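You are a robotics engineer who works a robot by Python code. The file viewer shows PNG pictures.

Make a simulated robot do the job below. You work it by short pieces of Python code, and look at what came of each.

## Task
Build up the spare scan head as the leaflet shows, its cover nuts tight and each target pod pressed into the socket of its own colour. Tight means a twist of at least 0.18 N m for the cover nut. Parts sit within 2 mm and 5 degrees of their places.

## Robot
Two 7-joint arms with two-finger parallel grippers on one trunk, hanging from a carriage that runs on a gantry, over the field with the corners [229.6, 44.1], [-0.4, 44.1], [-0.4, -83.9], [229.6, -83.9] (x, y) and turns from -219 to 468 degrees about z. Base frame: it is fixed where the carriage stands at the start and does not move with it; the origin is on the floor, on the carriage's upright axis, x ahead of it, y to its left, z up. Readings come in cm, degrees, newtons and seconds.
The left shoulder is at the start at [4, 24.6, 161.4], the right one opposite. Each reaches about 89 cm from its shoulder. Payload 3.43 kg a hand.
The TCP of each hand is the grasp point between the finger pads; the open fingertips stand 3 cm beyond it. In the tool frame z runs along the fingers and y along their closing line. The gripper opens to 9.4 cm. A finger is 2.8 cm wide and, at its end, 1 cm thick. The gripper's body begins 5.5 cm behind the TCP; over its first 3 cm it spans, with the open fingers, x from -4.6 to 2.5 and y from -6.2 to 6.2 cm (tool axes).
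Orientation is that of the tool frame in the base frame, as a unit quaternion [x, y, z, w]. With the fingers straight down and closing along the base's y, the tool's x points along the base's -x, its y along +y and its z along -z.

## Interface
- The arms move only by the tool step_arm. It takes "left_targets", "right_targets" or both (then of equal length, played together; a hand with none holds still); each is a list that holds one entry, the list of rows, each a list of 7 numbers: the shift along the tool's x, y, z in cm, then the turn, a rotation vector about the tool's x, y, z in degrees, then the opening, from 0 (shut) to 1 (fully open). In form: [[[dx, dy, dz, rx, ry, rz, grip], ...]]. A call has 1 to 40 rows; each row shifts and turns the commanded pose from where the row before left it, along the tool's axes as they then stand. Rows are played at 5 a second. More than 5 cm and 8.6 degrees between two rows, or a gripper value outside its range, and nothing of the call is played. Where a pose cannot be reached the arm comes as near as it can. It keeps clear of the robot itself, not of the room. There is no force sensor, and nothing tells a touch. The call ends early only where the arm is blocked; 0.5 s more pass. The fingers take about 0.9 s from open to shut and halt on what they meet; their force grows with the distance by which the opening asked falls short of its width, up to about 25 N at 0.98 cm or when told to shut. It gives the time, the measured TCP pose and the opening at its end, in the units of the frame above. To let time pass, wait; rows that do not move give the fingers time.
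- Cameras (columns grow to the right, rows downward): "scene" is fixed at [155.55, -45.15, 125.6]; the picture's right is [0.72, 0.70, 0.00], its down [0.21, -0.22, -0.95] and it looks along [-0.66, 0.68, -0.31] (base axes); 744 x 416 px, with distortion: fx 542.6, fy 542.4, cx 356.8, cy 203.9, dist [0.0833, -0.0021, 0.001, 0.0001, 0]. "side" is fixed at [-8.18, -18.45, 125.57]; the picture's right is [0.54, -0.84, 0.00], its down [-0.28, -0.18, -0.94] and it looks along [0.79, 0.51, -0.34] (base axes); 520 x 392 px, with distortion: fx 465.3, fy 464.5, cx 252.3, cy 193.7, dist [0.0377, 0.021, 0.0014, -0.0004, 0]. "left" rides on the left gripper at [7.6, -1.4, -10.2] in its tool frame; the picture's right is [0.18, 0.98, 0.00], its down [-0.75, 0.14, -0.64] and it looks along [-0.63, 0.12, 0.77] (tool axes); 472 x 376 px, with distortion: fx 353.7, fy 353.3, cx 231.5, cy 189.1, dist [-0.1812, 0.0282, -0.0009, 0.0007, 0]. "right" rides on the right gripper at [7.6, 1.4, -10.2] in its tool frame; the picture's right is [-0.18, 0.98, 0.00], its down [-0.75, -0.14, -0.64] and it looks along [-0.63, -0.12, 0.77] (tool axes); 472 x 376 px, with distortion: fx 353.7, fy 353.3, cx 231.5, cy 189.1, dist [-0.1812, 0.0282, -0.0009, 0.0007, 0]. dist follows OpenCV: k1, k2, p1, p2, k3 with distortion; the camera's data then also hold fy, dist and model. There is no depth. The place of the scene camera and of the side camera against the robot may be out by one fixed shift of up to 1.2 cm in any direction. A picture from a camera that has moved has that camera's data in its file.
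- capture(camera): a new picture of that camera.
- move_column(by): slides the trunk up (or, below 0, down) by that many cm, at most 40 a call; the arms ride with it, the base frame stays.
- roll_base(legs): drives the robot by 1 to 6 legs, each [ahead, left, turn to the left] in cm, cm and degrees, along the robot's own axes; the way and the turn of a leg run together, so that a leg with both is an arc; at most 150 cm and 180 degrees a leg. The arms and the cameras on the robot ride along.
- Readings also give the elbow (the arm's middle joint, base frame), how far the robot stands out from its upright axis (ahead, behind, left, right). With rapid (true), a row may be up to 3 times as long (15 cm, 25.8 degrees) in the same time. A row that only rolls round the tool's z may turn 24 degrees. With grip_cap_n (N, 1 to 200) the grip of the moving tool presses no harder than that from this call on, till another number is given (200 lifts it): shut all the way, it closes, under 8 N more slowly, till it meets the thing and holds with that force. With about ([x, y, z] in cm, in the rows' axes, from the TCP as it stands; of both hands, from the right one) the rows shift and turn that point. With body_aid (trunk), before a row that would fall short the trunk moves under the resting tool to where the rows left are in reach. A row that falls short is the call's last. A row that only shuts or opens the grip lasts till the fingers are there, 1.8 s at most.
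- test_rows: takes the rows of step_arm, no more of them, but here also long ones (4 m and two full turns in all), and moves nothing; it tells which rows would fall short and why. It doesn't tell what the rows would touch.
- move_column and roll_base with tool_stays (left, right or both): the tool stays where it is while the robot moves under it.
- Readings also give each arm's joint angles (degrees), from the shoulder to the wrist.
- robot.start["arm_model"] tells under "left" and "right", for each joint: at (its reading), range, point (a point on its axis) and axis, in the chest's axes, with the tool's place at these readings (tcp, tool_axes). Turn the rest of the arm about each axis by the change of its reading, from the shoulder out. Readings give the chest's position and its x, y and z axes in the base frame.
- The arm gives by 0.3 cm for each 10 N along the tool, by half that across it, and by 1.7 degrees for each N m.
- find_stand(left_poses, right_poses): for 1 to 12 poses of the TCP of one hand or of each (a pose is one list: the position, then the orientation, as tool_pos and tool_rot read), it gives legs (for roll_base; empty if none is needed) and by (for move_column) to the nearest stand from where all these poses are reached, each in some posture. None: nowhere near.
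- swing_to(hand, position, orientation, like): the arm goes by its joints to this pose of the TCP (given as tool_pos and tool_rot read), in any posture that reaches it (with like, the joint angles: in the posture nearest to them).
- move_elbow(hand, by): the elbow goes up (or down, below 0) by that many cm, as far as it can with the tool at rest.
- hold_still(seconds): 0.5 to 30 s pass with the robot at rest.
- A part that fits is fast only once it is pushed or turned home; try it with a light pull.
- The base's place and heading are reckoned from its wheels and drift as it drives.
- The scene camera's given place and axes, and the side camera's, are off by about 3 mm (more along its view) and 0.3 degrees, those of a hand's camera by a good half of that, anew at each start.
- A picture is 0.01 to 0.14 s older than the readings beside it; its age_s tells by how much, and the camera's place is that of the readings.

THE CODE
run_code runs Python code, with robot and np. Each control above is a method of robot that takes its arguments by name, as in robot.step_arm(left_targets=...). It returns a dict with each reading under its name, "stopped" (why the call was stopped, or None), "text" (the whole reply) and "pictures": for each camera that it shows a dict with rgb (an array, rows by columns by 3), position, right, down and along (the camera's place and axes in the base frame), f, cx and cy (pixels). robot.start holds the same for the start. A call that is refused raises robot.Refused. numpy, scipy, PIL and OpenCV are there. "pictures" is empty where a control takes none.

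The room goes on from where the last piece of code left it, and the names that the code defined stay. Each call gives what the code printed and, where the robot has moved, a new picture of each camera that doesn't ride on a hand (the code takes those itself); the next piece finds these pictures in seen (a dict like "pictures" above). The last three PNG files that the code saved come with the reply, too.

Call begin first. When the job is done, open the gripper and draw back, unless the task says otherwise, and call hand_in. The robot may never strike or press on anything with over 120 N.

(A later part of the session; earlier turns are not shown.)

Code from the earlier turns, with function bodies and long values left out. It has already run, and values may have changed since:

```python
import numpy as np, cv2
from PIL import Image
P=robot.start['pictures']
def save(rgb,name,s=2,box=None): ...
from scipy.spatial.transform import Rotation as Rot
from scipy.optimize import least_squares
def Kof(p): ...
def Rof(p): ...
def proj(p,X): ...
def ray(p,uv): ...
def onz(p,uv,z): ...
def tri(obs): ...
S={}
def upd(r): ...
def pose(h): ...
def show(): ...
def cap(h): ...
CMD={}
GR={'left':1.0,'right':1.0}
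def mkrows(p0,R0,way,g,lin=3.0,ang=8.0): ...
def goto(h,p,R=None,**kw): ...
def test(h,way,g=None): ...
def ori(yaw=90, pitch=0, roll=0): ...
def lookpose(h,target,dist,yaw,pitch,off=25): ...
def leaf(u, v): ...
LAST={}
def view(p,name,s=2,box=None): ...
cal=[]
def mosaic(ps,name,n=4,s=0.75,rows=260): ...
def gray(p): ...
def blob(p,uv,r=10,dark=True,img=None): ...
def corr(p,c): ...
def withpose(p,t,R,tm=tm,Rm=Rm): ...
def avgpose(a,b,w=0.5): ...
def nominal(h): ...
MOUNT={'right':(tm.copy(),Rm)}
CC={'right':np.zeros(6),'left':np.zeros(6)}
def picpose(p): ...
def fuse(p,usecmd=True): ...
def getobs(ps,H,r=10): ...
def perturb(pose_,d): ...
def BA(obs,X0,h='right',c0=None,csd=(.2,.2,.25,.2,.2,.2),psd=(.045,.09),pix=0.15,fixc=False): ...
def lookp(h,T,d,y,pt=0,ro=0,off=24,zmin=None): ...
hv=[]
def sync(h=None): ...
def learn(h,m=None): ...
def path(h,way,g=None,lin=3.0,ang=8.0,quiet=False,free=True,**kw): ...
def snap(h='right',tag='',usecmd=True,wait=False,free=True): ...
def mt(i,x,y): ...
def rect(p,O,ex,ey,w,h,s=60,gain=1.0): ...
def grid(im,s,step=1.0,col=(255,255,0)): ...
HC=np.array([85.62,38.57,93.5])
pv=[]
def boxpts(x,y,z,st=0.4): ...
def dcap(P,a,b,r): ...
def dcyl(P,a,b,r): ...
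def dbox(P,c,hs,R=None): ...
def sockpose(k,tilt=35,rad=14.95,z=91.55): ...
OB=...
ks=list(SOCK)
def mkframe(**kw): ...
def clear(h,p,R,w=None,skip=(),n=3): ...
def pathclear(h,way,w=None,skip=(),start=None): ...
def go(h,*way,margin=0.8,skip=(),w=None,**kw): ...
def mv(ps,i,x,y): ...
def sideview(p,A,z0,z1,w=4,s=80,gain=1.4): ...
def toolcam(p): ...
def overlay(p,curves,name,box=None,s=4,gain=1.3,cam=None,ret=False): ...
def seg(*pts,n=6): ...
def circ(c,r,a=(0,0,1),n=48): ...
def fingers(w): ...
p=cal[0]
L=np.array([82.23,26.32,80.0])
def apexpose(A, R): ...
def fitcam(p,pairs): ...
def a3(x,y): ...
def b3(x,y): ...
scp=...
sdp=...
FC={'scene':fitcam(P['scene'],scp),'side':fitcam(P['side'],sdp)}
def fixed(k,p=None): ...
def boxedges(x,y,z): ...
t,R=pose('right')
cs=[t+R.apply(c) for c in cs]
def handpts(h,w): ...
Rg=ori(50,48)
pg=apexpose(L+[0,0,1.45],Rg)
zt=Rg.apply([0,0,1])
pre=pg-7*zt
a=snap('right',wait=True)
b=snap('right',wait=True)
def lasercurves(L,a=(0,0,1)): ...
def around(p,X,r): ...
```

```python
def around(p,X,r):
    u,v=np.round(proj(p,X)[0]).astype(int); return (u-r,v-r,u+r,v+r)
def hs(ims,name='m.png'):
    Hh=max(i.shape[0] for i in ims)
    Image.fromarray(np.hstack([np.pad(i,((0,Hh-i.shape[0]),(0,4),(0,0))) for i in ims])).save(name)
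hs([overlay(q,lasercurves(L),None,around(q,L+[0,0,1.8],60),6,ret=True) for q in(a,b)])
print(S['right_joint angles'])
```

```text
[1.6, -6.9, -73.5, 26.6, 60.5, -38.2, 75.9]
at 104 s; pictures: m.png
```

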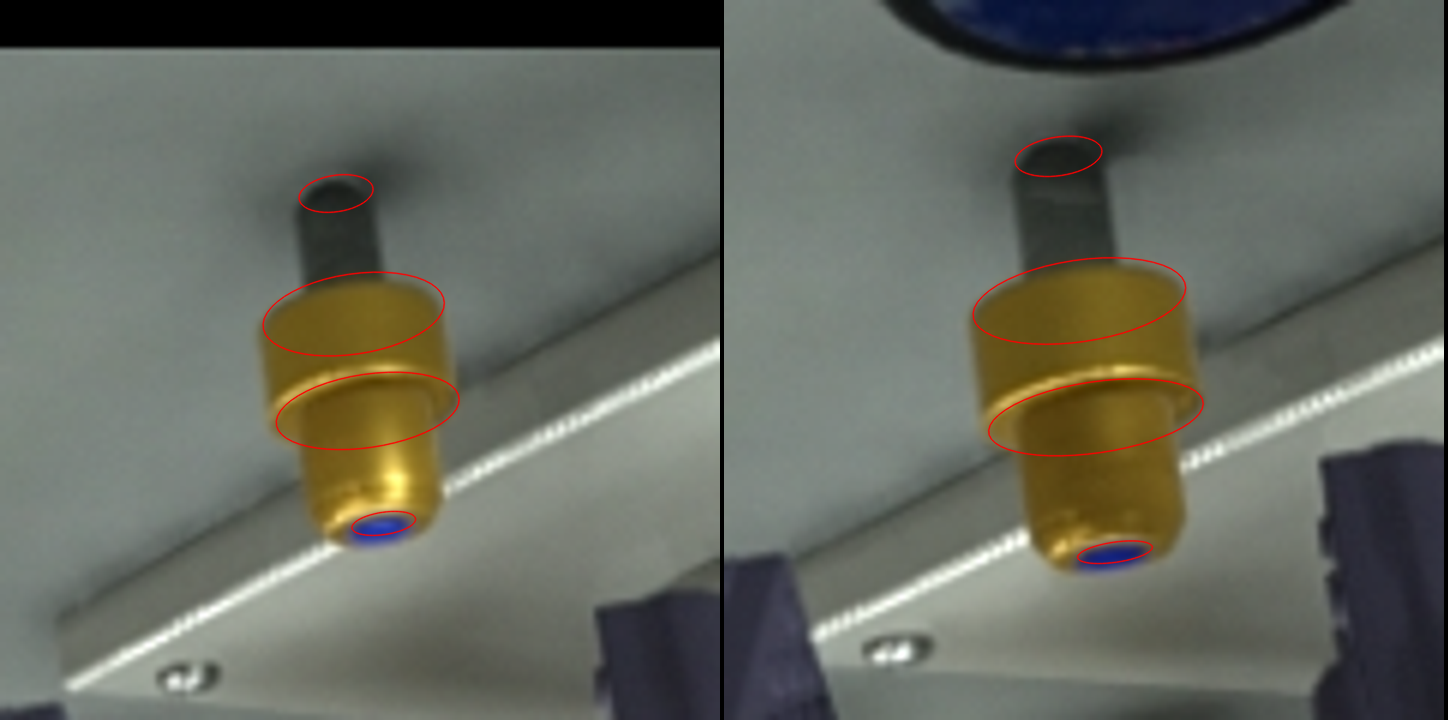

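```python
go('right',(pg-6*zt,Rg),skip=('laser',),margin=0.7)
r=upd(robot.move_column(by=-8,tool_stays='right')); print(r['stopped']); show()
print(pose('right')[0]-CMD['right'][0]); sync()
go('right',(pg-4*zt,Rg),skip=('laser',),margin=0.7); a=snap(wait=True)
go('right',(pg-2.5*zt,Rg),skip=('laser',),margin=0.7); a=snap(wait=True)
test('right',[(pg,Rg)])
go('right',(pg,Rg),skip=('laser',),margin=0.7,lin=1.0); b=snap(wait=True)
def lasercurves(L,a=(0,0,1)):
    a=np.array(a,float)
    return [circ(L+a*z,r,a) for z,r in [(0.05,.37),(1.38,.9),(2.3,.9),(3.47,.28)]]
hs([overlay(q,lasercurves(L),None,around(q,L+[0,0,1.8],70),5,ret=True) for q in(a,b)])
print(b['fused'][1].inv().apply(L+[0,0,1.8]-b['fused'][0]))
```

```text
right at [78.6  21.86 88.53] err [ 0.07 -0.05  0.02] rot [-0.32 -0.02 -0.16] w 3.55
None
left [ 37.43  23.15 106.08] z [ 0.  0. -1.] y [-1.  0.  0.] w 9.4 q [-27.1, -2.9, 6.9, 127.4, 3.3, -100.1, -10.7] elb [42.46, -12.58, 121.58]
right [78.51 21.83 88.53] z [ 0.48  0.57 -0.67] y [-0.76  0.64 -0.  ] w 3.55 q [-5.5, 3.6, -72.1, 64.2, 83.9, -42.5, 42.4] elb [89.61, -2.28, 119.82]
base [65.97, -4.25, 89.9] chest [65.86, -3.92, 153.39] t 106.9
[-0.03 -0.08  0.01]
right at [79.6  23.07 87.25] err [0.11 0.02 0.08] rot [ 0.24  0.24 -0.14] w 3.55
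right at [79.97 23.82 86.  ] err [-0.23 -0.09 -0.17] rot [-0.12 -0.03  0.34] w 3.55
every row is in reach
right at [81.45 25.3  84.54] err [ 0.05 -0.03  0.04] rot [ 0.28 -0.08  0.1 ] w 3.55
[1.17 0.02 2.79]
at 111 s; pictures: scene, side, m.png
```

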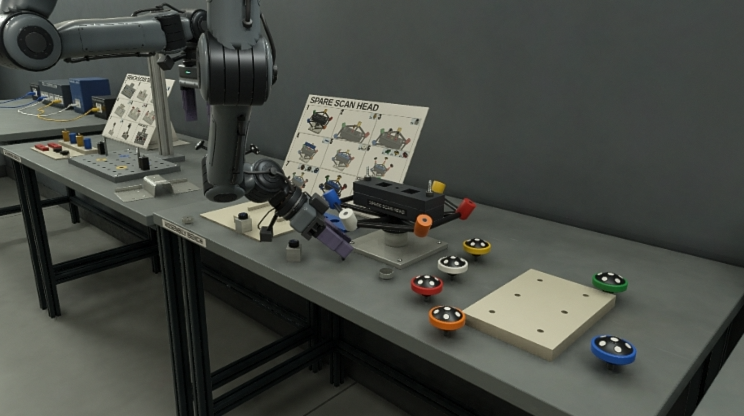

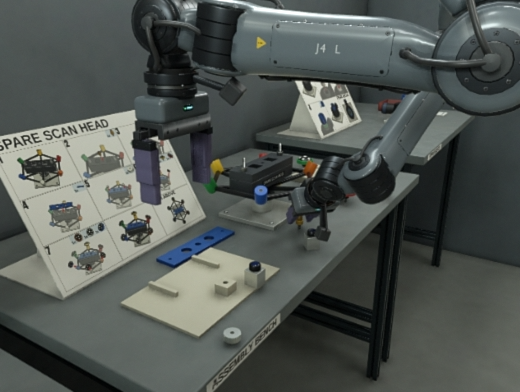

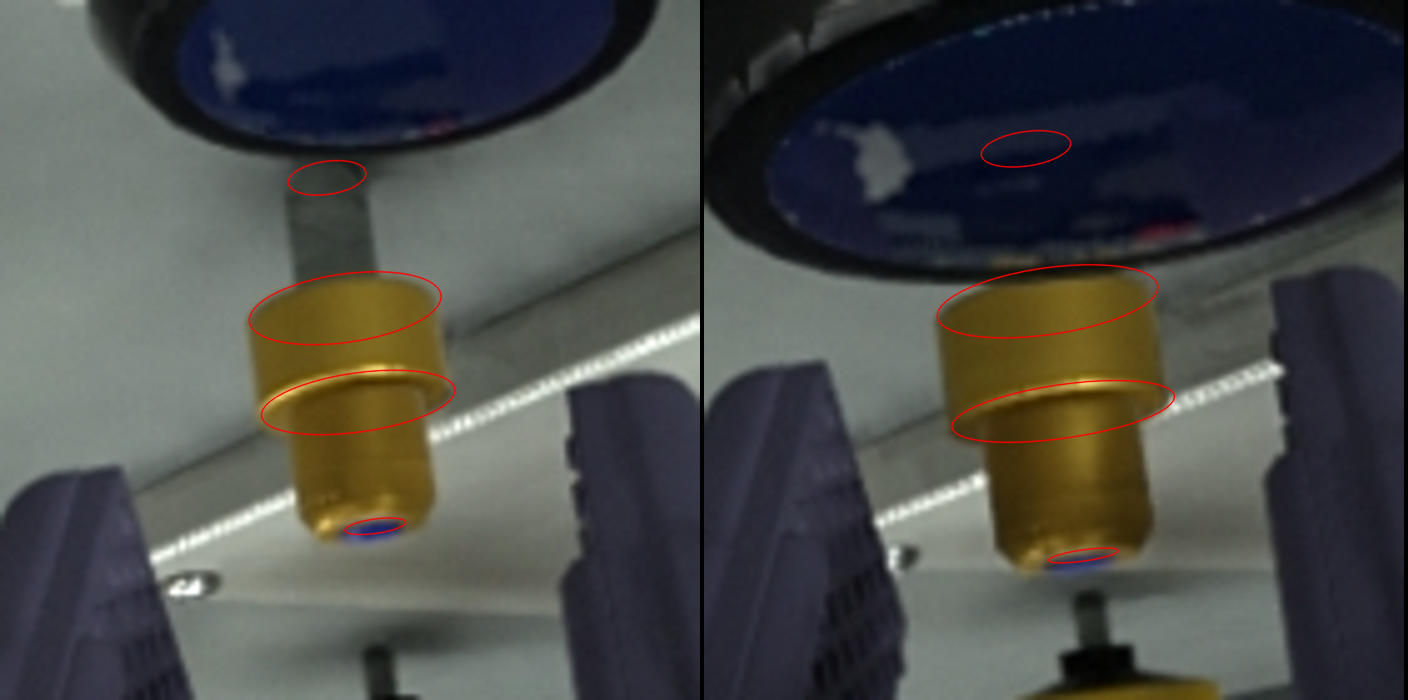

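```python
def grip(h,g,n=1,**kw):
    GR[h]=g
    r=upd(robot.step_arm(**{h+'_targets':[[[0,0,0,0,0,0,float(g)]]*n]},**kw)); LAST['r']=r
    print(h,'width',S[h+'_gripper_width'],pose(h)[0]-CMD[h][0]); return r
go('right',(pg+[0,0,-0.2],Rg),skip=('laser',),margin=0.6,lin=1.0,g=0.26)
b=snap(wait=True)
LT=b['fused'][1].inv().apply(L-b['fused'][0]); print('stem tip in tool',LT)
grip('right',0.0,2,grip_cap_n=6)
grip('right',0.0,2,grip_cap_n=20)
c=snap(wait=True,free=False)
hs([overlay(q,lasercurves(L),None,around(q,L+[0,0,1.8],70),5,ret=True) for q in(b,c)])
```

```text
right at [81.41 25.42 84.26] err [ 0.01  0.09 -0.04] rot [ 0.28 -0.08  0.1 ] w 2.46
stem tip in tool [ 2.34 -0.    3.8 ]
right width 1.74 [-0.01  0.08 -0.03]
right width 1.71 [-0.01  0.08 -0.03]
at 114 s; pictures: scene, side, m.png
```

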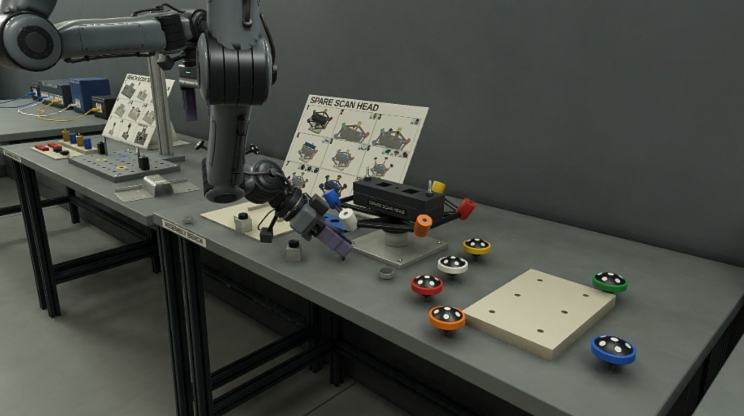

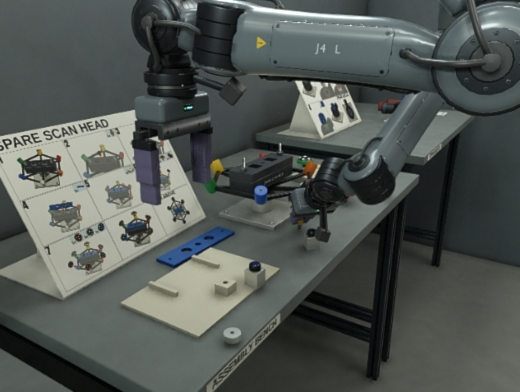

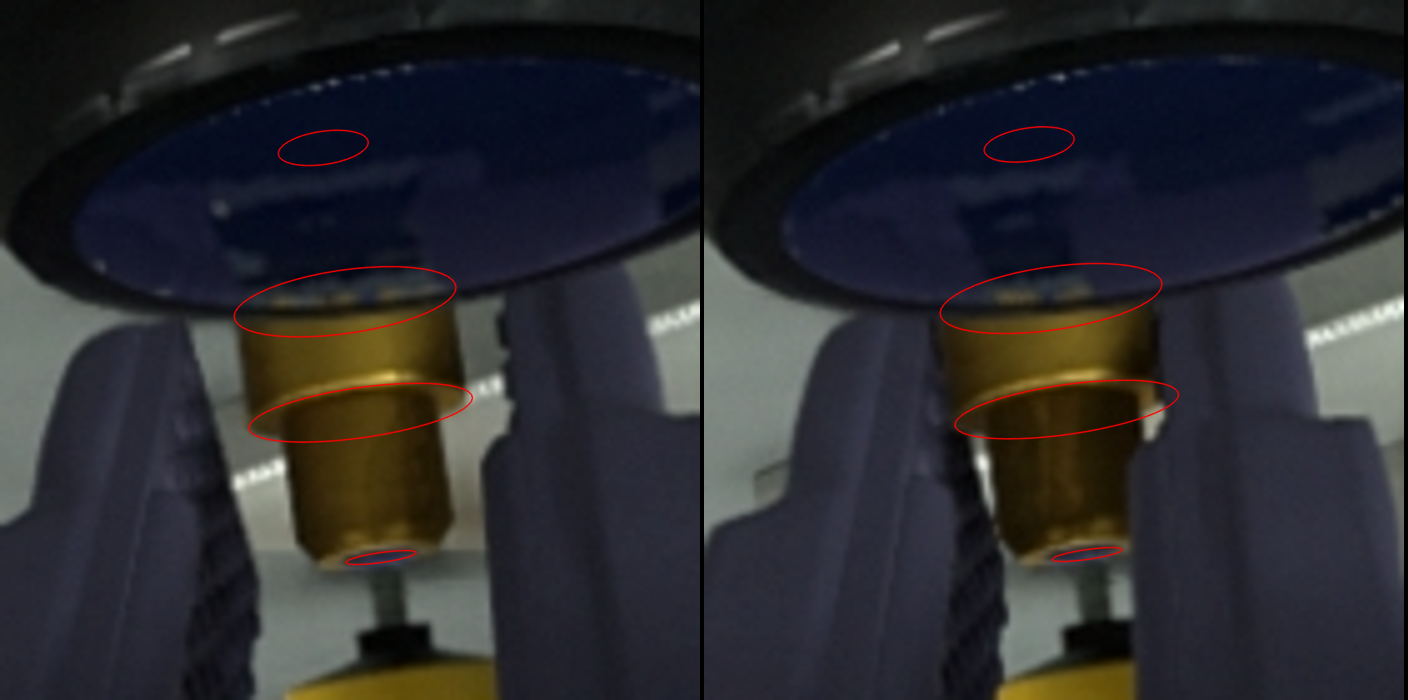

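```python
OB.pop('laser')
pg2=pg+[0,0,-0.2]
go('right',(pg2+[0,0,0.7],Rg,0.5),(pg2+[0,0,0.7]-8*zt,Rg,1.5),margin=0.6,grip_cap_n=200)
LA=b['fused'][1].inv().apply([0,0,1]); print(LA)
def hold(X,R,pt): return np.array(X,float)-R.apply(pt)
Ri=ori(100,48)
go('right',([77,16,100],ori(60,48)),([83,22,103],Ri),(hold(HC+[0,0,4],Ri,LT),Ri))
c=snap(wait=True)
overlay(c,lasercurves(LT,LA),'m.png',(100,0,380,260),4,cam=toolcam(c))
show()
```

```text
right at [77.46 20.73 90.21] err [-0.12 -0.05 -0.14] rot [ 0.28 -0.08  0.1 ] w 1.71
[-0.74  0.   -0.67]
right at [ 85.69  37.5  101.75] err [-0.15  0.17 -0.03] rot [ 0.17  0.1  -0.01] w 0.0
left [ 37.43  23.15 106.07] z [ 0.  0. -1.] y [-1.  0.  0.] w 9.4 q [-27.1, -2.9, 6.9, 127.3, 3.3, -100.1, -10.7] elb [42.66, -12.63, 121.46]
right [ 85.7   37.52 101.78] z [-0.13  0.73 -0.67] y [-0.98 -0.17 -0.  ] w 0.0 q [-14.9, 33.7, -33.5, 109.2, 13.4, -36.7, 27.7] elb [107.92, -4.87, 124.52]
base [65.97, -4.25, 89.9] chest [65.81, -3.9, 153.45] t 120.5
at 120 s; pictures: scene, side, m.png
```

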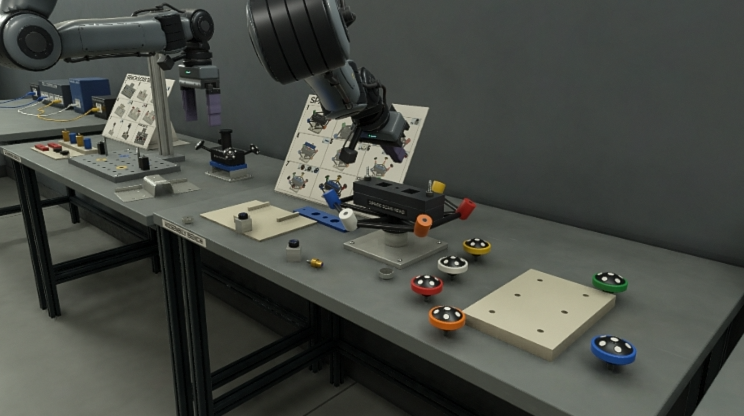

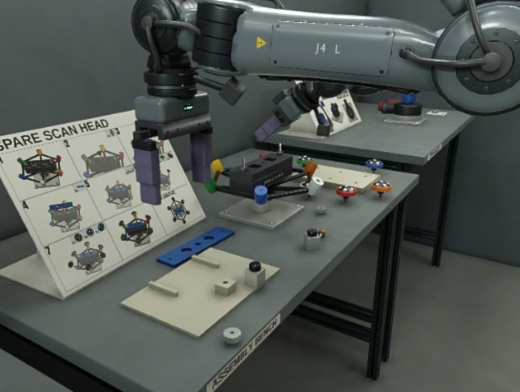

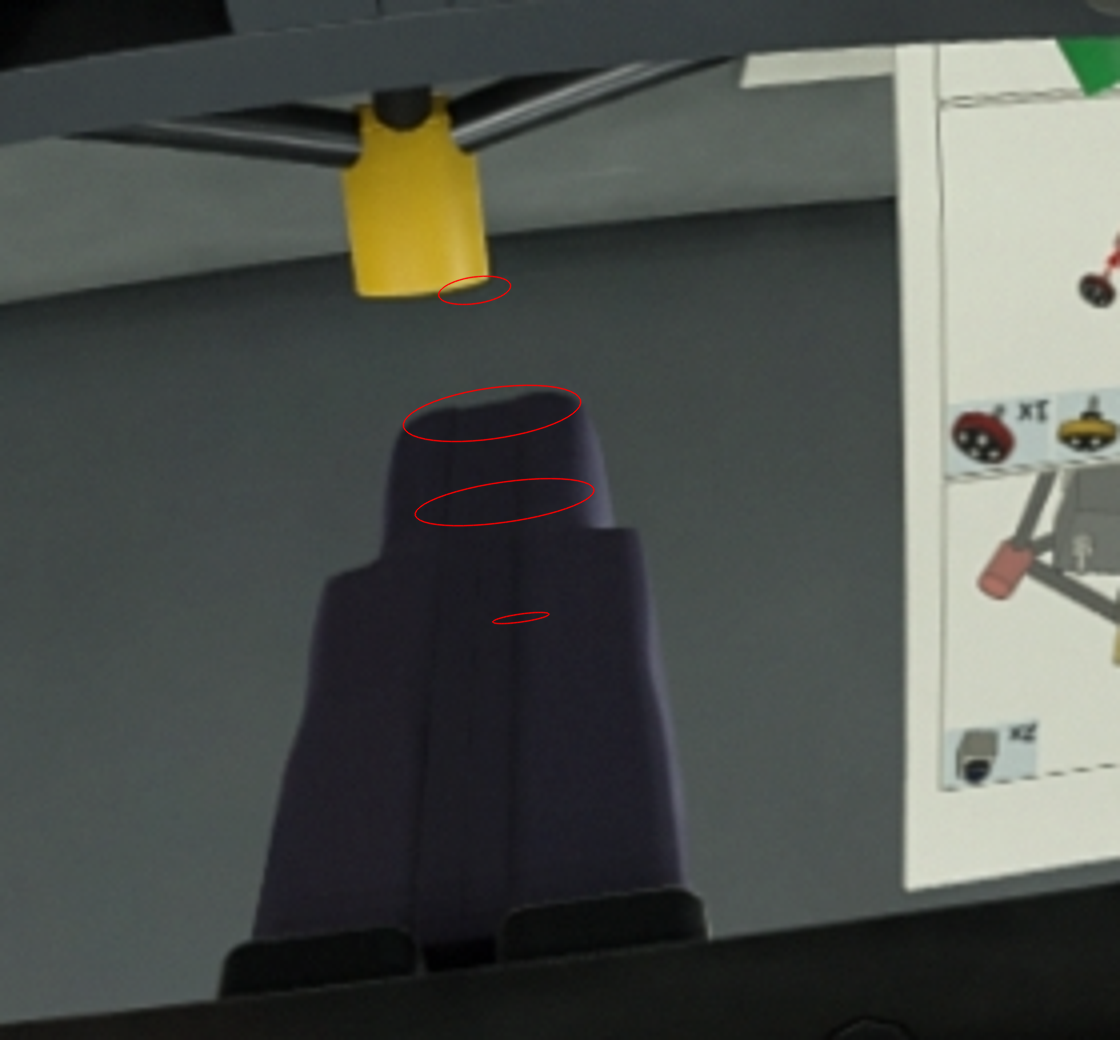

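```python
print(tri([(fixed('scene',seen['scene']),(315,263)),(fixed('side',seen['side']),(323,233))]))
go('right',([83,22,103],ori(100,30)),g=1.0)
q,R=lookp('right',(79.5,20.5,81),26,100,0,0,24)
go('right',(q,R))
a=snap(wait=True); view(a,'m.png',3,(0,0,472,260))
```

```text
(array([81.04, 19.56, 81.01]), [[-0.2, 0.2], [-0.1, -0.2]])
right at [ 83.05  21.93 102.91] err [ 0.05 -0.07 -0.09] rot [-0.12 -0.12  0.13] w 9.4
right at [79.41 17.84 94.43] err [-0.04  0.19 -0.12] rot [-0.25  0.06 -0.02] w 9.4
at 124 s; pictures: scene, side, m.png
```

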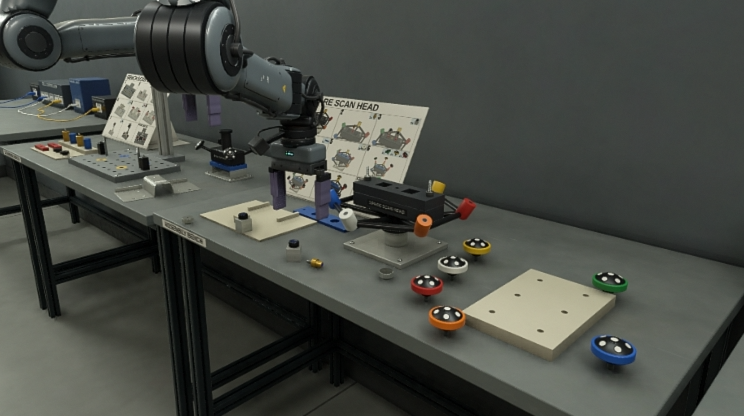

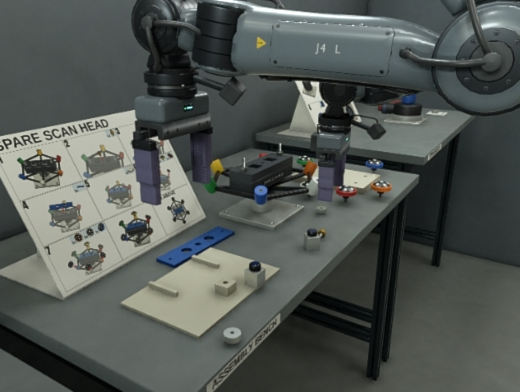

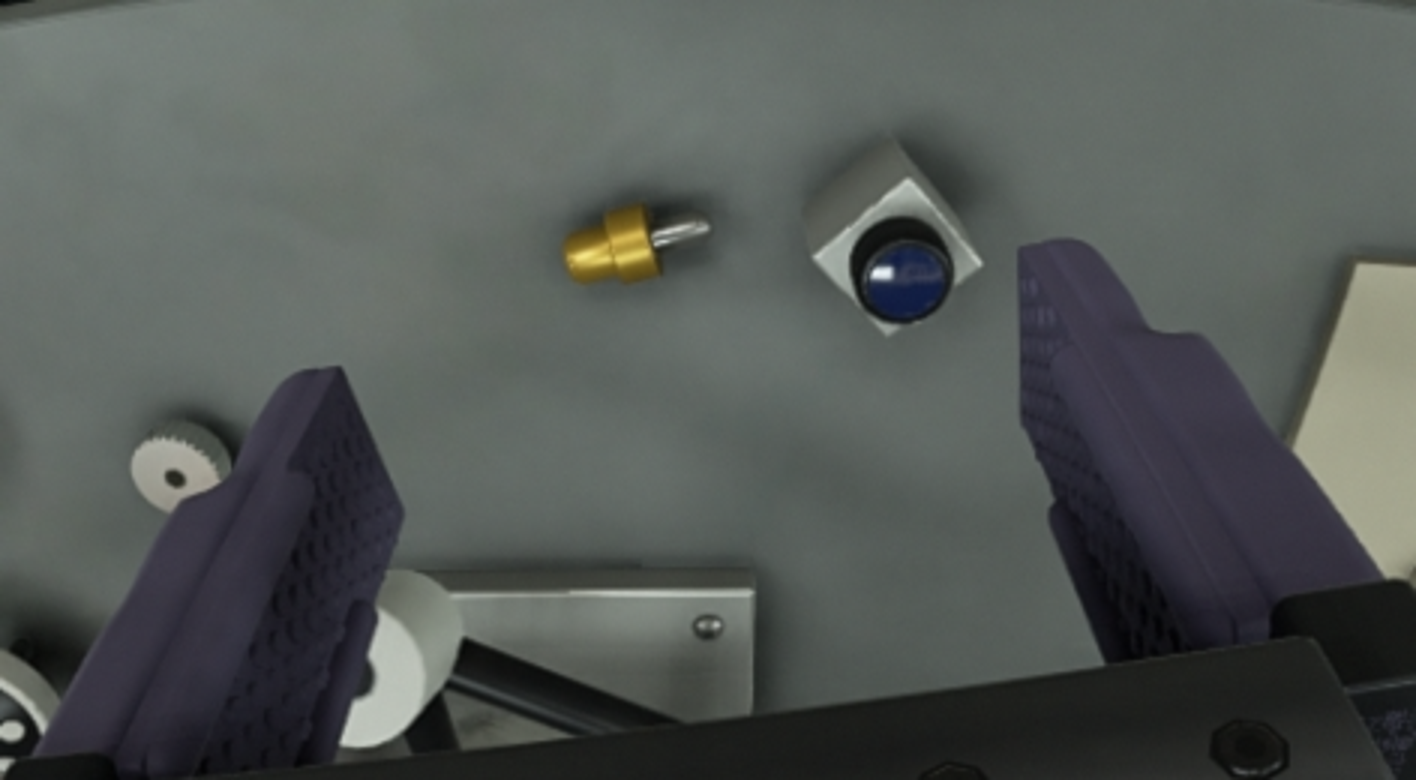

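```python
def p3(x,y): return ((x+.5)/3-.5,(y+.5)/3-.5)
nose=onz(a,p3(565,259),80.9); tip=onz(a,p3(710,225),80.9); print(nose,tip,np.linalg.norm(tip-nose),np.degrees(np.arctan2(*(tip-nose)[[1,0]])))
q,R=lookp('right',(80.5,19.5,81),27,150,0,0,24); go('right',(q,R)); a2=snap(wait=True)
q,R=lookp('right',(80.5,19.5,81),22,95,35,0,27); go('right',([80,14,96],ori(120,10)),(q,R)); a3_=snap(wait=True)
d=(nose-tip)/np.linalg.norm(nose-tip)
hs([overlay(q,lasercurves(tip,d),None,around(q,tip+1.8*d,45),5,ret=True) for q in(a,a2,a3_)])
```

```text
[82.39 20.26 80.9 ] [78.94 19.47 80.9 ] 3.5455085221194524 -167.0627633849125
right at [82.99 17.45 95.38] err [ 0.03  0.08 -0.09] rot [0.17 0.19 0.09] w 9.4
right at [80.69 12.35 87.37] err [-0.    0.07 -0.06] rot [ 0.17  0.14 -0.29] w 9.4
at 129 s; pictures: scene, side, m.png
```

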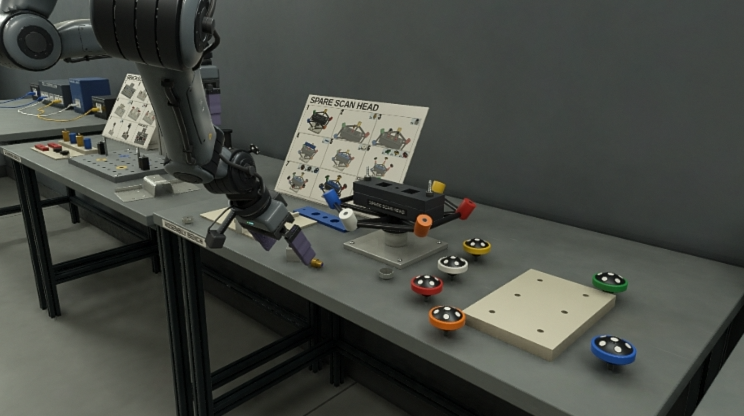

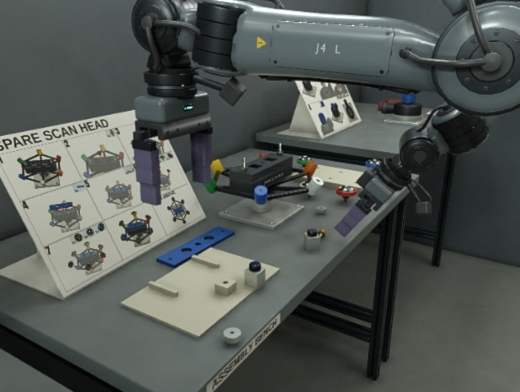

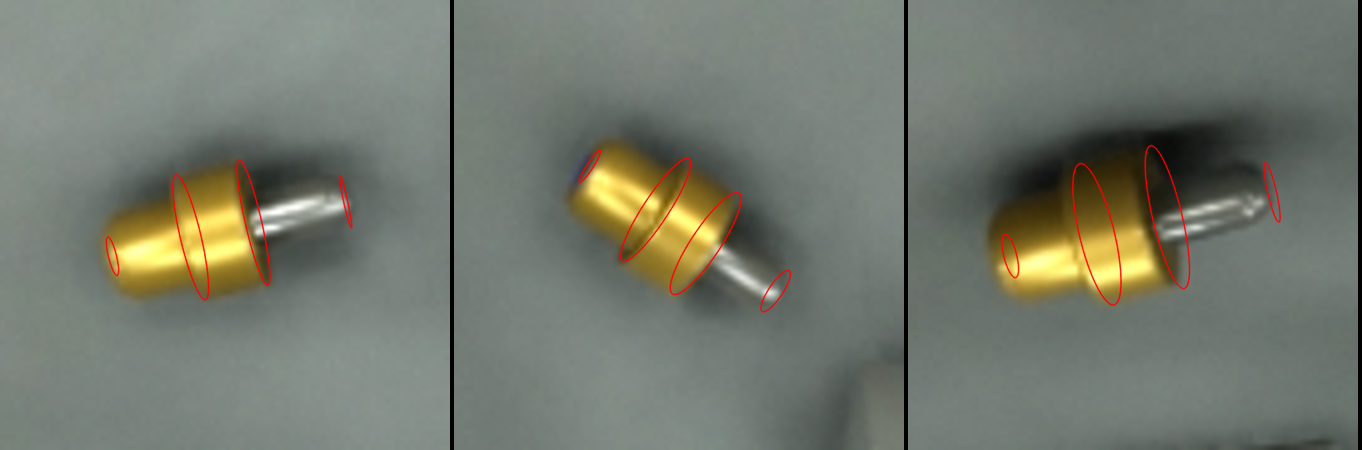

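```python
def handpts(h,w):
    s=1 if h=='right' else -1; out={}
    f=[]
    for sg in(1,-1):
        a=boxpts((-1.4,1.4),(w/2,w/2+1.0),(0.8,3)); b=boxpts((-1.5,1.5),(w/2,w/2+1.7),(-5.5,0.8),0.6)
        f+= [a*[1,sg,1],b*[1,sg,1]]
    out['fing']=np.vstack(f)
    out['body']=np.vstack([boxpts((-2.5,2.5),(-6.3,6.3),(-8.5,-5.5),0.6),boxpts((-4.6,0),(-5,5),(-11,-6.3),0.8),boxpts((-2.6,2.6),(-5.2,5.2),(-11.5,-8.5),0.8)])
    out['wrist']=np.vstack([circ((0,0,z),3.9,n=24) for z in np.arange(-15.5,-11,1)]+[circ((0,0,z),5.2,n=24) for z in np.arange(-24,-15,1)])
    out['cam']=boxpts((6.3,10.6),(1.4*s-1.9,1.4*s+1.9),(-13.5,-9.1),0.8)
    return out
tip=tip+0.07*d
Rg=ori(193,0); pg=np.r_[(tip+2.3*d)[:2],83.15]
print(pg,clear('right',pg,Rg,3.4,('table',),4))
print(pathclear('right',[(pg,Rg)],3.4,('table',),start=(pg+[0,0,12],Rg)))
LT=Rg.inv().apply(tip-pg); print(LT)
for y in (55,60,65,70,75,105,110,115,120):
    Ri=ori(y+180,-90); print(y,clear('right',hold(HC-[0,0,0.8],Ri,LT),Ri,3.0,(),5)[1:])
Ri=ori(245,-90)
way=[([80,16,97],ori(120,5)),(pg+[-1,-1,12],Rg),(pg,Rg),(pg+[-1,-2,14],Rg),([80,22,103],ori(225,-45)),(hold(HC+[0,0,5],Ri,LT),Ri),(hold(HC-[0,0,1],Ri,LT),Ri)]
test('right',way)
```

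```text
[81.25 20.   83.15] [(-0.02, 'body', 'ring_blue'), (1.16, 'body', 's_white'), (1.66, 'cam', 's_white'), (2.43, 'body', 'ring_white')]
(-0.02, 'body', 'ring_blue')
[-2.3  -0.    2.25]
55 [(-0.16, 'body', 'body'), (-0.0, 'fing', 'body'), (0.76, 'body', 'ring_blue'), (0.89, 'body', 'spoke_blue')]
60 [(0.61, 'body', 's_blue'), (0.61, 'body', 's_white'), (0.66, 'body', 'body'), (0.78, 'body', 'ring_blue')]
65 [(-0.0, 'fing', 'body'), (0.76, 'body', 'ring_blue'), (0.89, 'body', 'spoke_white'), (0.92, 'body', 'ring_white')]
70 [(-0.0, 'fing', 'body'), (0.76, 'body', 'ring_blue'), (0.76, 'body', 'ring_white'), (0.79, 'body', 'spoke_white')]
75 [(-0.0, 'fing', 'body'), (0.13, 'wrist', 's_white'), (0.76, 'body', 'ring_blue'), (0.77, 'body', 'ring_white')]
105 [(-0.0, 'fing', 'body'), (0.13, 'wrist', 's_white'), (0.76, 'body', 'ring_white'), (0.77, 'body', 'ring_blue')]
110 [(-0.0, 'fing', 'body'), (0.76, 'body', 'ring_blue'), (0.76, 'body', 'ring_white'), (0.79, 'body', 'spoke_white')]
115 [(-0.0, 'fing', 'body'), (0.76, 'body', 'ring_white'), (0.89, 'body', 'spoke_white'), (0.92, 'body', 'ring_blue')]
120 [(0.61, 'body', 's_orange'), (0.61, 'body', 's_white'), (0.66, 'body', 'body'), (0.78, 'body', 'ring_white')]
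right hand would fall short: row 7, 8 (row 7: the arm would meet the robot's body; short by 15.3 cm and 49.0 degrees; another posture of the arm reaches the last pose; with body_aid the robot looks for a place from which the rows are in reach)
at 129 s; pictures: scene, side
```

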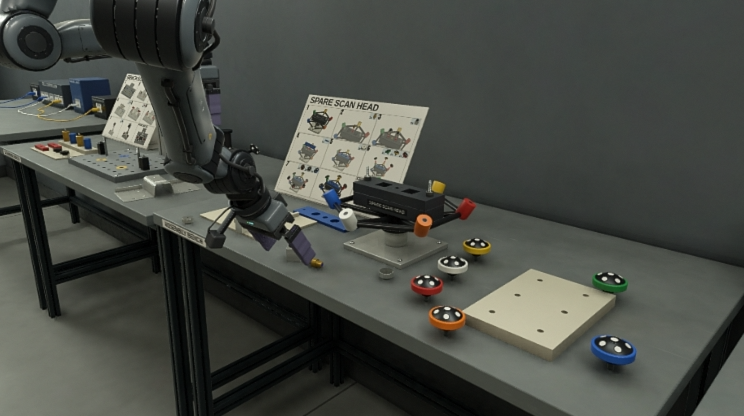

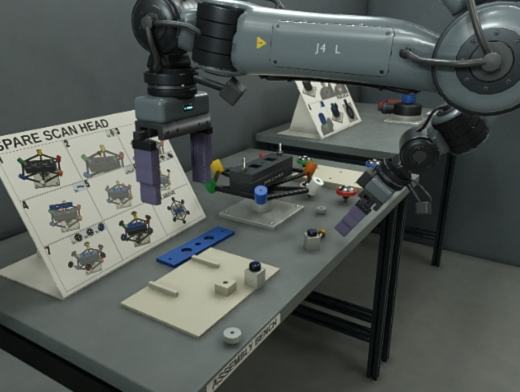

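```python
def cylsil(p,a,b,r):
    a=np.array(a,float);b=np.array(b,float); u=(b-a)/np.linalg.norm(b-a)
    v=p['position']-a; v=v-(v@u)*u; D=np.linalg.norm(v); v/=D; w=np.cross(u,v)
    c=r/D; s=np.sqrt(1-c*c)
    return [seg(a+r*(c*v+sg*s*w),b+r*(c*v+sg*s*w),n=10) for sg in(1,-1)]
def framecurves(p,tilt=35,rad=14.95,z=91.55,r=1.35,ln=3.3,at=3.0,rr=.55):
    cs=[]
    for i,k in enumerate(ks):
        m,a=sockpose(k,tilt,rad,z); m2,a2=sockpose(ks[(i+1)%6],tilt,rad,z)
        cc=[circ(m,r,a),circ(m,.4,a),circ(m-ln*a,r,a)]+cylsil(p,m,m-ln*a,r)+cylsil(p,m-at*a,m2-at*a2,rr)
        for c in cc:
            Xc=(c-p['position'])@Rof(p).T
            if (Xc[:,2]>1).all() and (np.hypot(Xc[:,0],Xc[:,1])/Xc[:,2]<1.1).all(): cs.append(c)
    return cs
A=[overlay(p,framecurves(p),None,s=1.55,gain=1.1,ret=True) for p in (hv[2],hv[3],hv[5],pv[0],pv[1],hv[4])]
Image.fromarray(np.vstack([np.hstack(A[i:i+2]) for i in(0,2,4)])).save('m.png')
```

```text
at 129 s; pictures: m.png
```

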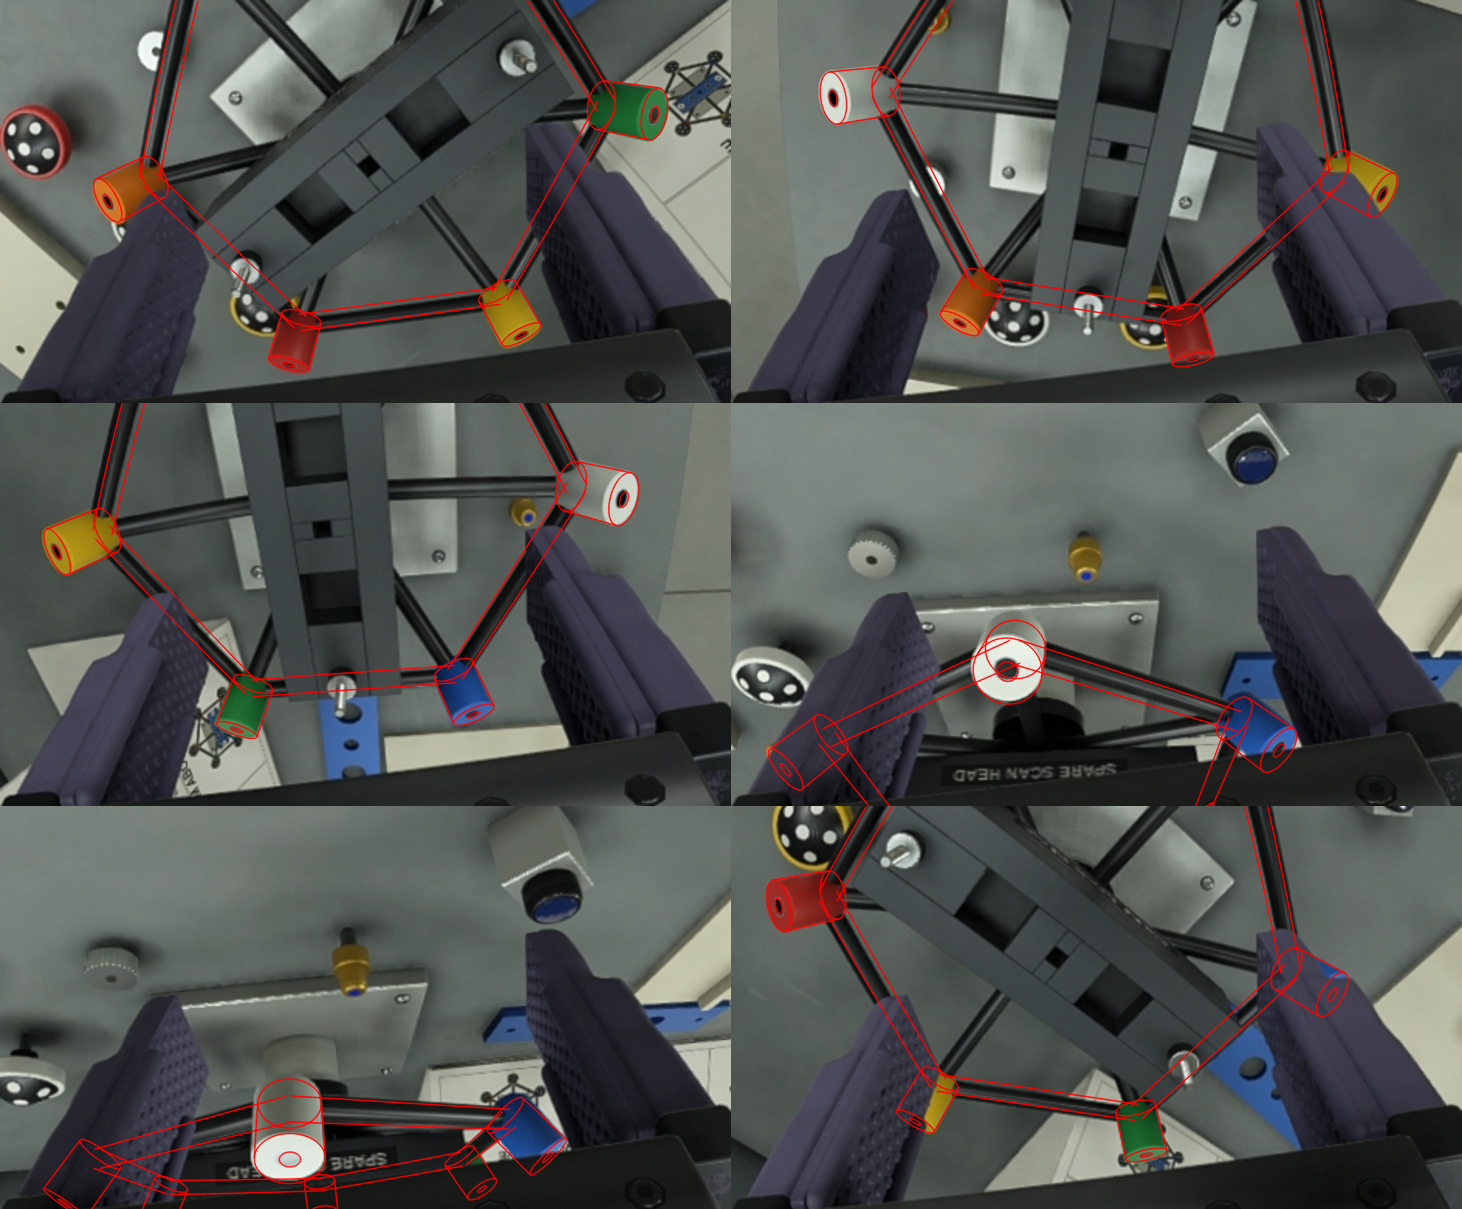

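```python
mkframe(tilt=32)
OB['laser']=('cyl',tip,tip+3.5*d,0.9)
go('right',([84,14,98],ori(100,15)),([108,24,101],ori(100,0)))
go('left',([45,25,102],ori(80,0)),([62,30,105],ori(60,0)))
lv=[]
for dd,y,pt,off in [(25,45,0,24),(24,80,-8,24),(27,10,0,24),(24,-20,0,24),(24,0,20,26),(24,50,25,24),(22,30,-8,20)]:
    q,R=lookp('left',HC,dd,y,pt,0,off,zmin=102)
    ok=go('left',(q,R),ang=7)
    lv.append(snap('left','head',wait=True,usecmd=ok))
mosaic(lv,'m.png',3,1)
```

```text
right at [108.09  23.97 101.02] err [ 0.09 -0.03  0.02] rot [ 0.15  0.18 -0.18] w 9.4
left at [ 62.16  30.15 104.99] err [ 0.16  0.15 -0.01] rot [-0.27  0.24  0.26] w 9.4
MSG: ["left hand out of reach, approached as far as the arm can: row 5 (row 5: the arm would meet the robot's body; short by 2.5 cm and 2.0 degrees)"]
ended at [ 73.27  33.42 105.46]
MSG: ["left hand out of reach, approached as far as the arm can: row 1 (row 1: the arm would meet the robot's body; short by 2.6 cm and 6.0 degrees)"]
ended at [ 73.26  33.42 105.46]
MSG: ["left hand out of reach, approached as far as the arm can: row 1 (row 1: the arm would meet the robot's body; short by 1.5 cm and 6.0 degrees)"]
ended at [ 73.26  33.42 105.46]
MSG: ["left hand out of reach, approached as far as the arm can: row 1 (row 1: the arm would meet the robot's body; short by 1.0 cm and 6.0 degrees)"]
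ended at [ 73.53  33.46 105.46]
MSG: ["left hand out of reach, approached as far as the arm can: row 2 (row 2: the arm would meet the robot's body; short by 0.9 cm and 7.0 degrees)"]
ended at [ 74.2   34.06 105.33]
left at [ 81.73  33.09 103.31] err [ 0.15 -0.04  0.03] rot [-0.05 -0.25 -0.12] w 9.4
MSG: ["left hand out of reach, approached as far as the arm can: row 4 (row 4: the arm would meet the robot's body; short by 0.7 cm and 3.0 degrees)"]
ended at [ 84.64  36.57 103.5 ]
at 146 s; pictures: scene, side, m.png
```

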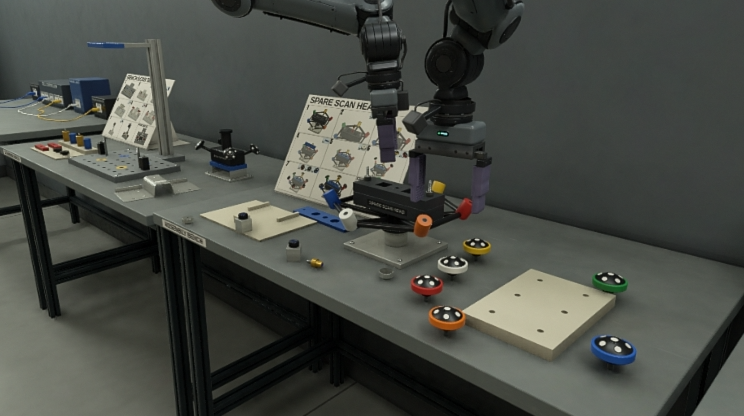

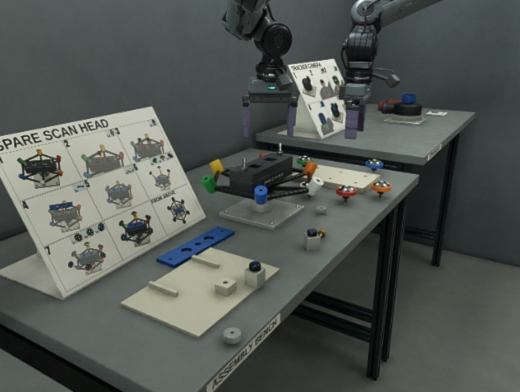

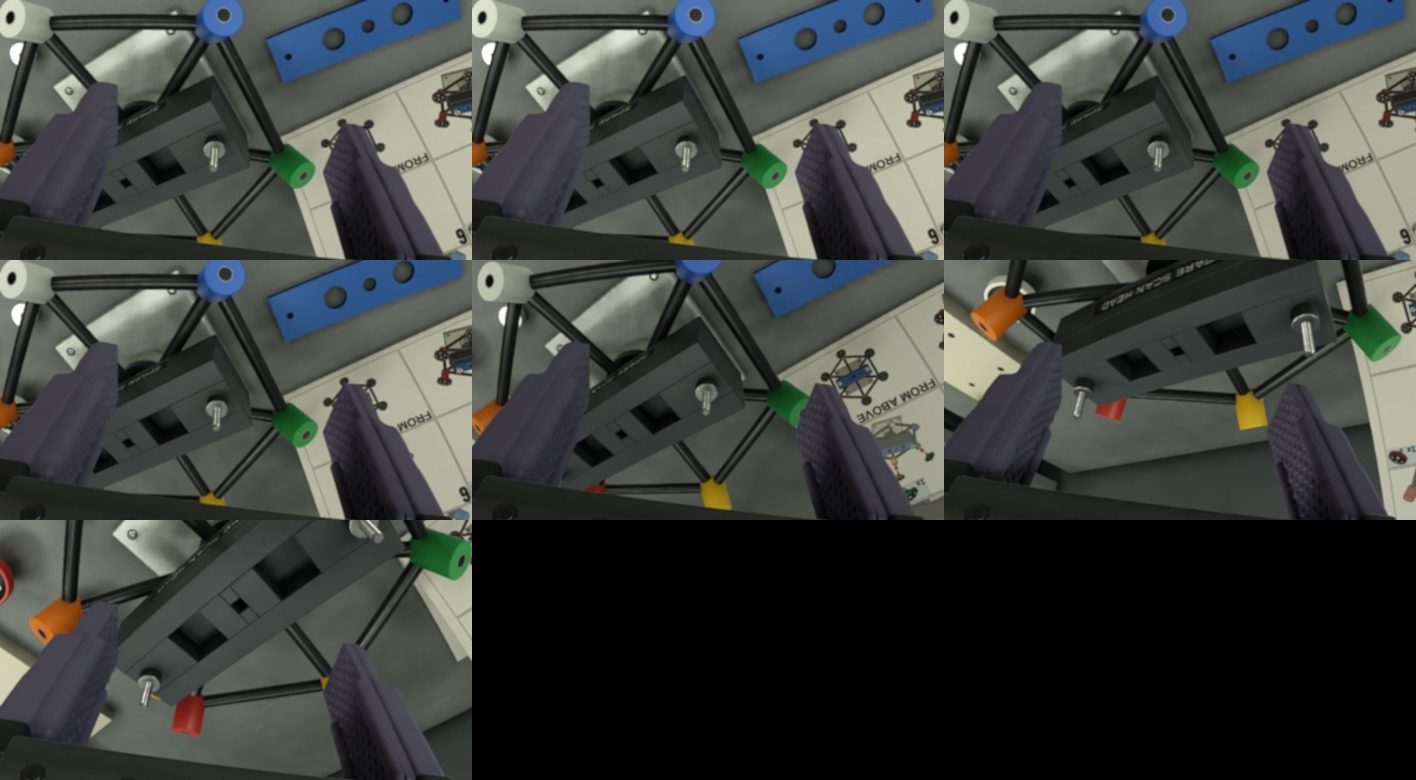

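```python
show()
for p in lv: print(p['q'])
def reach(h,way,g=None,start=None):
    rows,_,_=mkrows(*CMD[h],way,GR[h] if g is None else g,50,60)
    r=robot.test_rows(**{h+'_targets':[rows]}); t=r['text']
    return t.startswith('every row'),t
def go(h,*way,margin=0.8,skip=(),w=None,**kw):
    way=[(np.array(x[0],float),x[1] if x[1] is not None else CMD[h][1],*x[2:]) for x in way]
    ws=[S[h+'_gripper_width']] if w is None else [w]
    if w is None and kw.get('g') is not None and kw['g']*9.4>ws[0]: ws.append(kw['g']*9.4)
    if w is None and kw.get('g') is not None and 0<kw['g']*9.4<ws[0]-1: ws=[kw['g']*9.4]
    for w_ in ws:
        c=pathclear(h,way,w_,skip)
        if c[0]<margin: raise RuntimeError(f'too close {c}')
    ok,t=reach(h,way)
    if not ok: raise RuntimeError(t)
    return path(h,way,**kw)
def headcurves():
    c=[seg((-9.8,y,0),(9.8,y,0),n=20) for y in(-1.425,1.425)]+[seg((x,-1.425,0),(x,1.425,0)) for x in(-5,-2.14,-.41,.41,2.14,5)]+[seg((-.41,y,0),(.41,y,0)) for y in(-.41,.41)]
    return [HC+x for x in c]
ims=[grid(rect(p,HC,[1,0,0],[0,1,0],12,5,60,2.2),60) for p in (lv[0],lv[4],lv[5],lv[6])]
save(np.vstack([np.hstack(ims[i:i+2]) for i in(0,2)]),'m.png',1)
overlay(lv[0],fingers(9.4),'m2.png',s=3,cam=toolcam(lv[0]),gain=1.6)
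```

```text
left [ 84.68  36.57 103.49] z [ 0.06  0.08 -1.  ] y [-0.62  0.79  0.02] w 9.4 q [45.6, -20.0, -66.4, 44.3, -68.0, -55.7, 78.4] elb [55.33, 23.24, 132.8]
right [108.02  23.94 101.02] z [ 0.  0. -1.] y [-0.99 -0.17 -0.  ] w 9.4 q [-10.7, 65.1, -19.7, 106.7, -66.4, -32.2, 91.9] elb [120.65, 0.19, 137.92]
base [65.97, -4.25, 89.9] chest [65.95, -4.1, 153.38] t 146.4
[8.6, -8.9, -41.7, 88.3, -5.4, -100.8, 10.5]
[8.6, -8.9, -41.7, 88.3, -5.4, -100.8, 10.5]
[8.6, -8.9, -41.7, 88.3, -5.4, -100.8, 10.5]
[8.7, -9.0, -41.8, 88.1, -5.6, -100.7, 10.2]
[8.5, -9.3, -41.9, 87.8, -1.3, -97.7, -0.6]
[8.6, -4.2, -57.6, 86.8, 7.5, -70.8, 10.9]
[45.6, -20.0, -66.4, 44.3, -68.0, -55.7, 78.4]
at 146 s; pictures: m.png, m2.png
```

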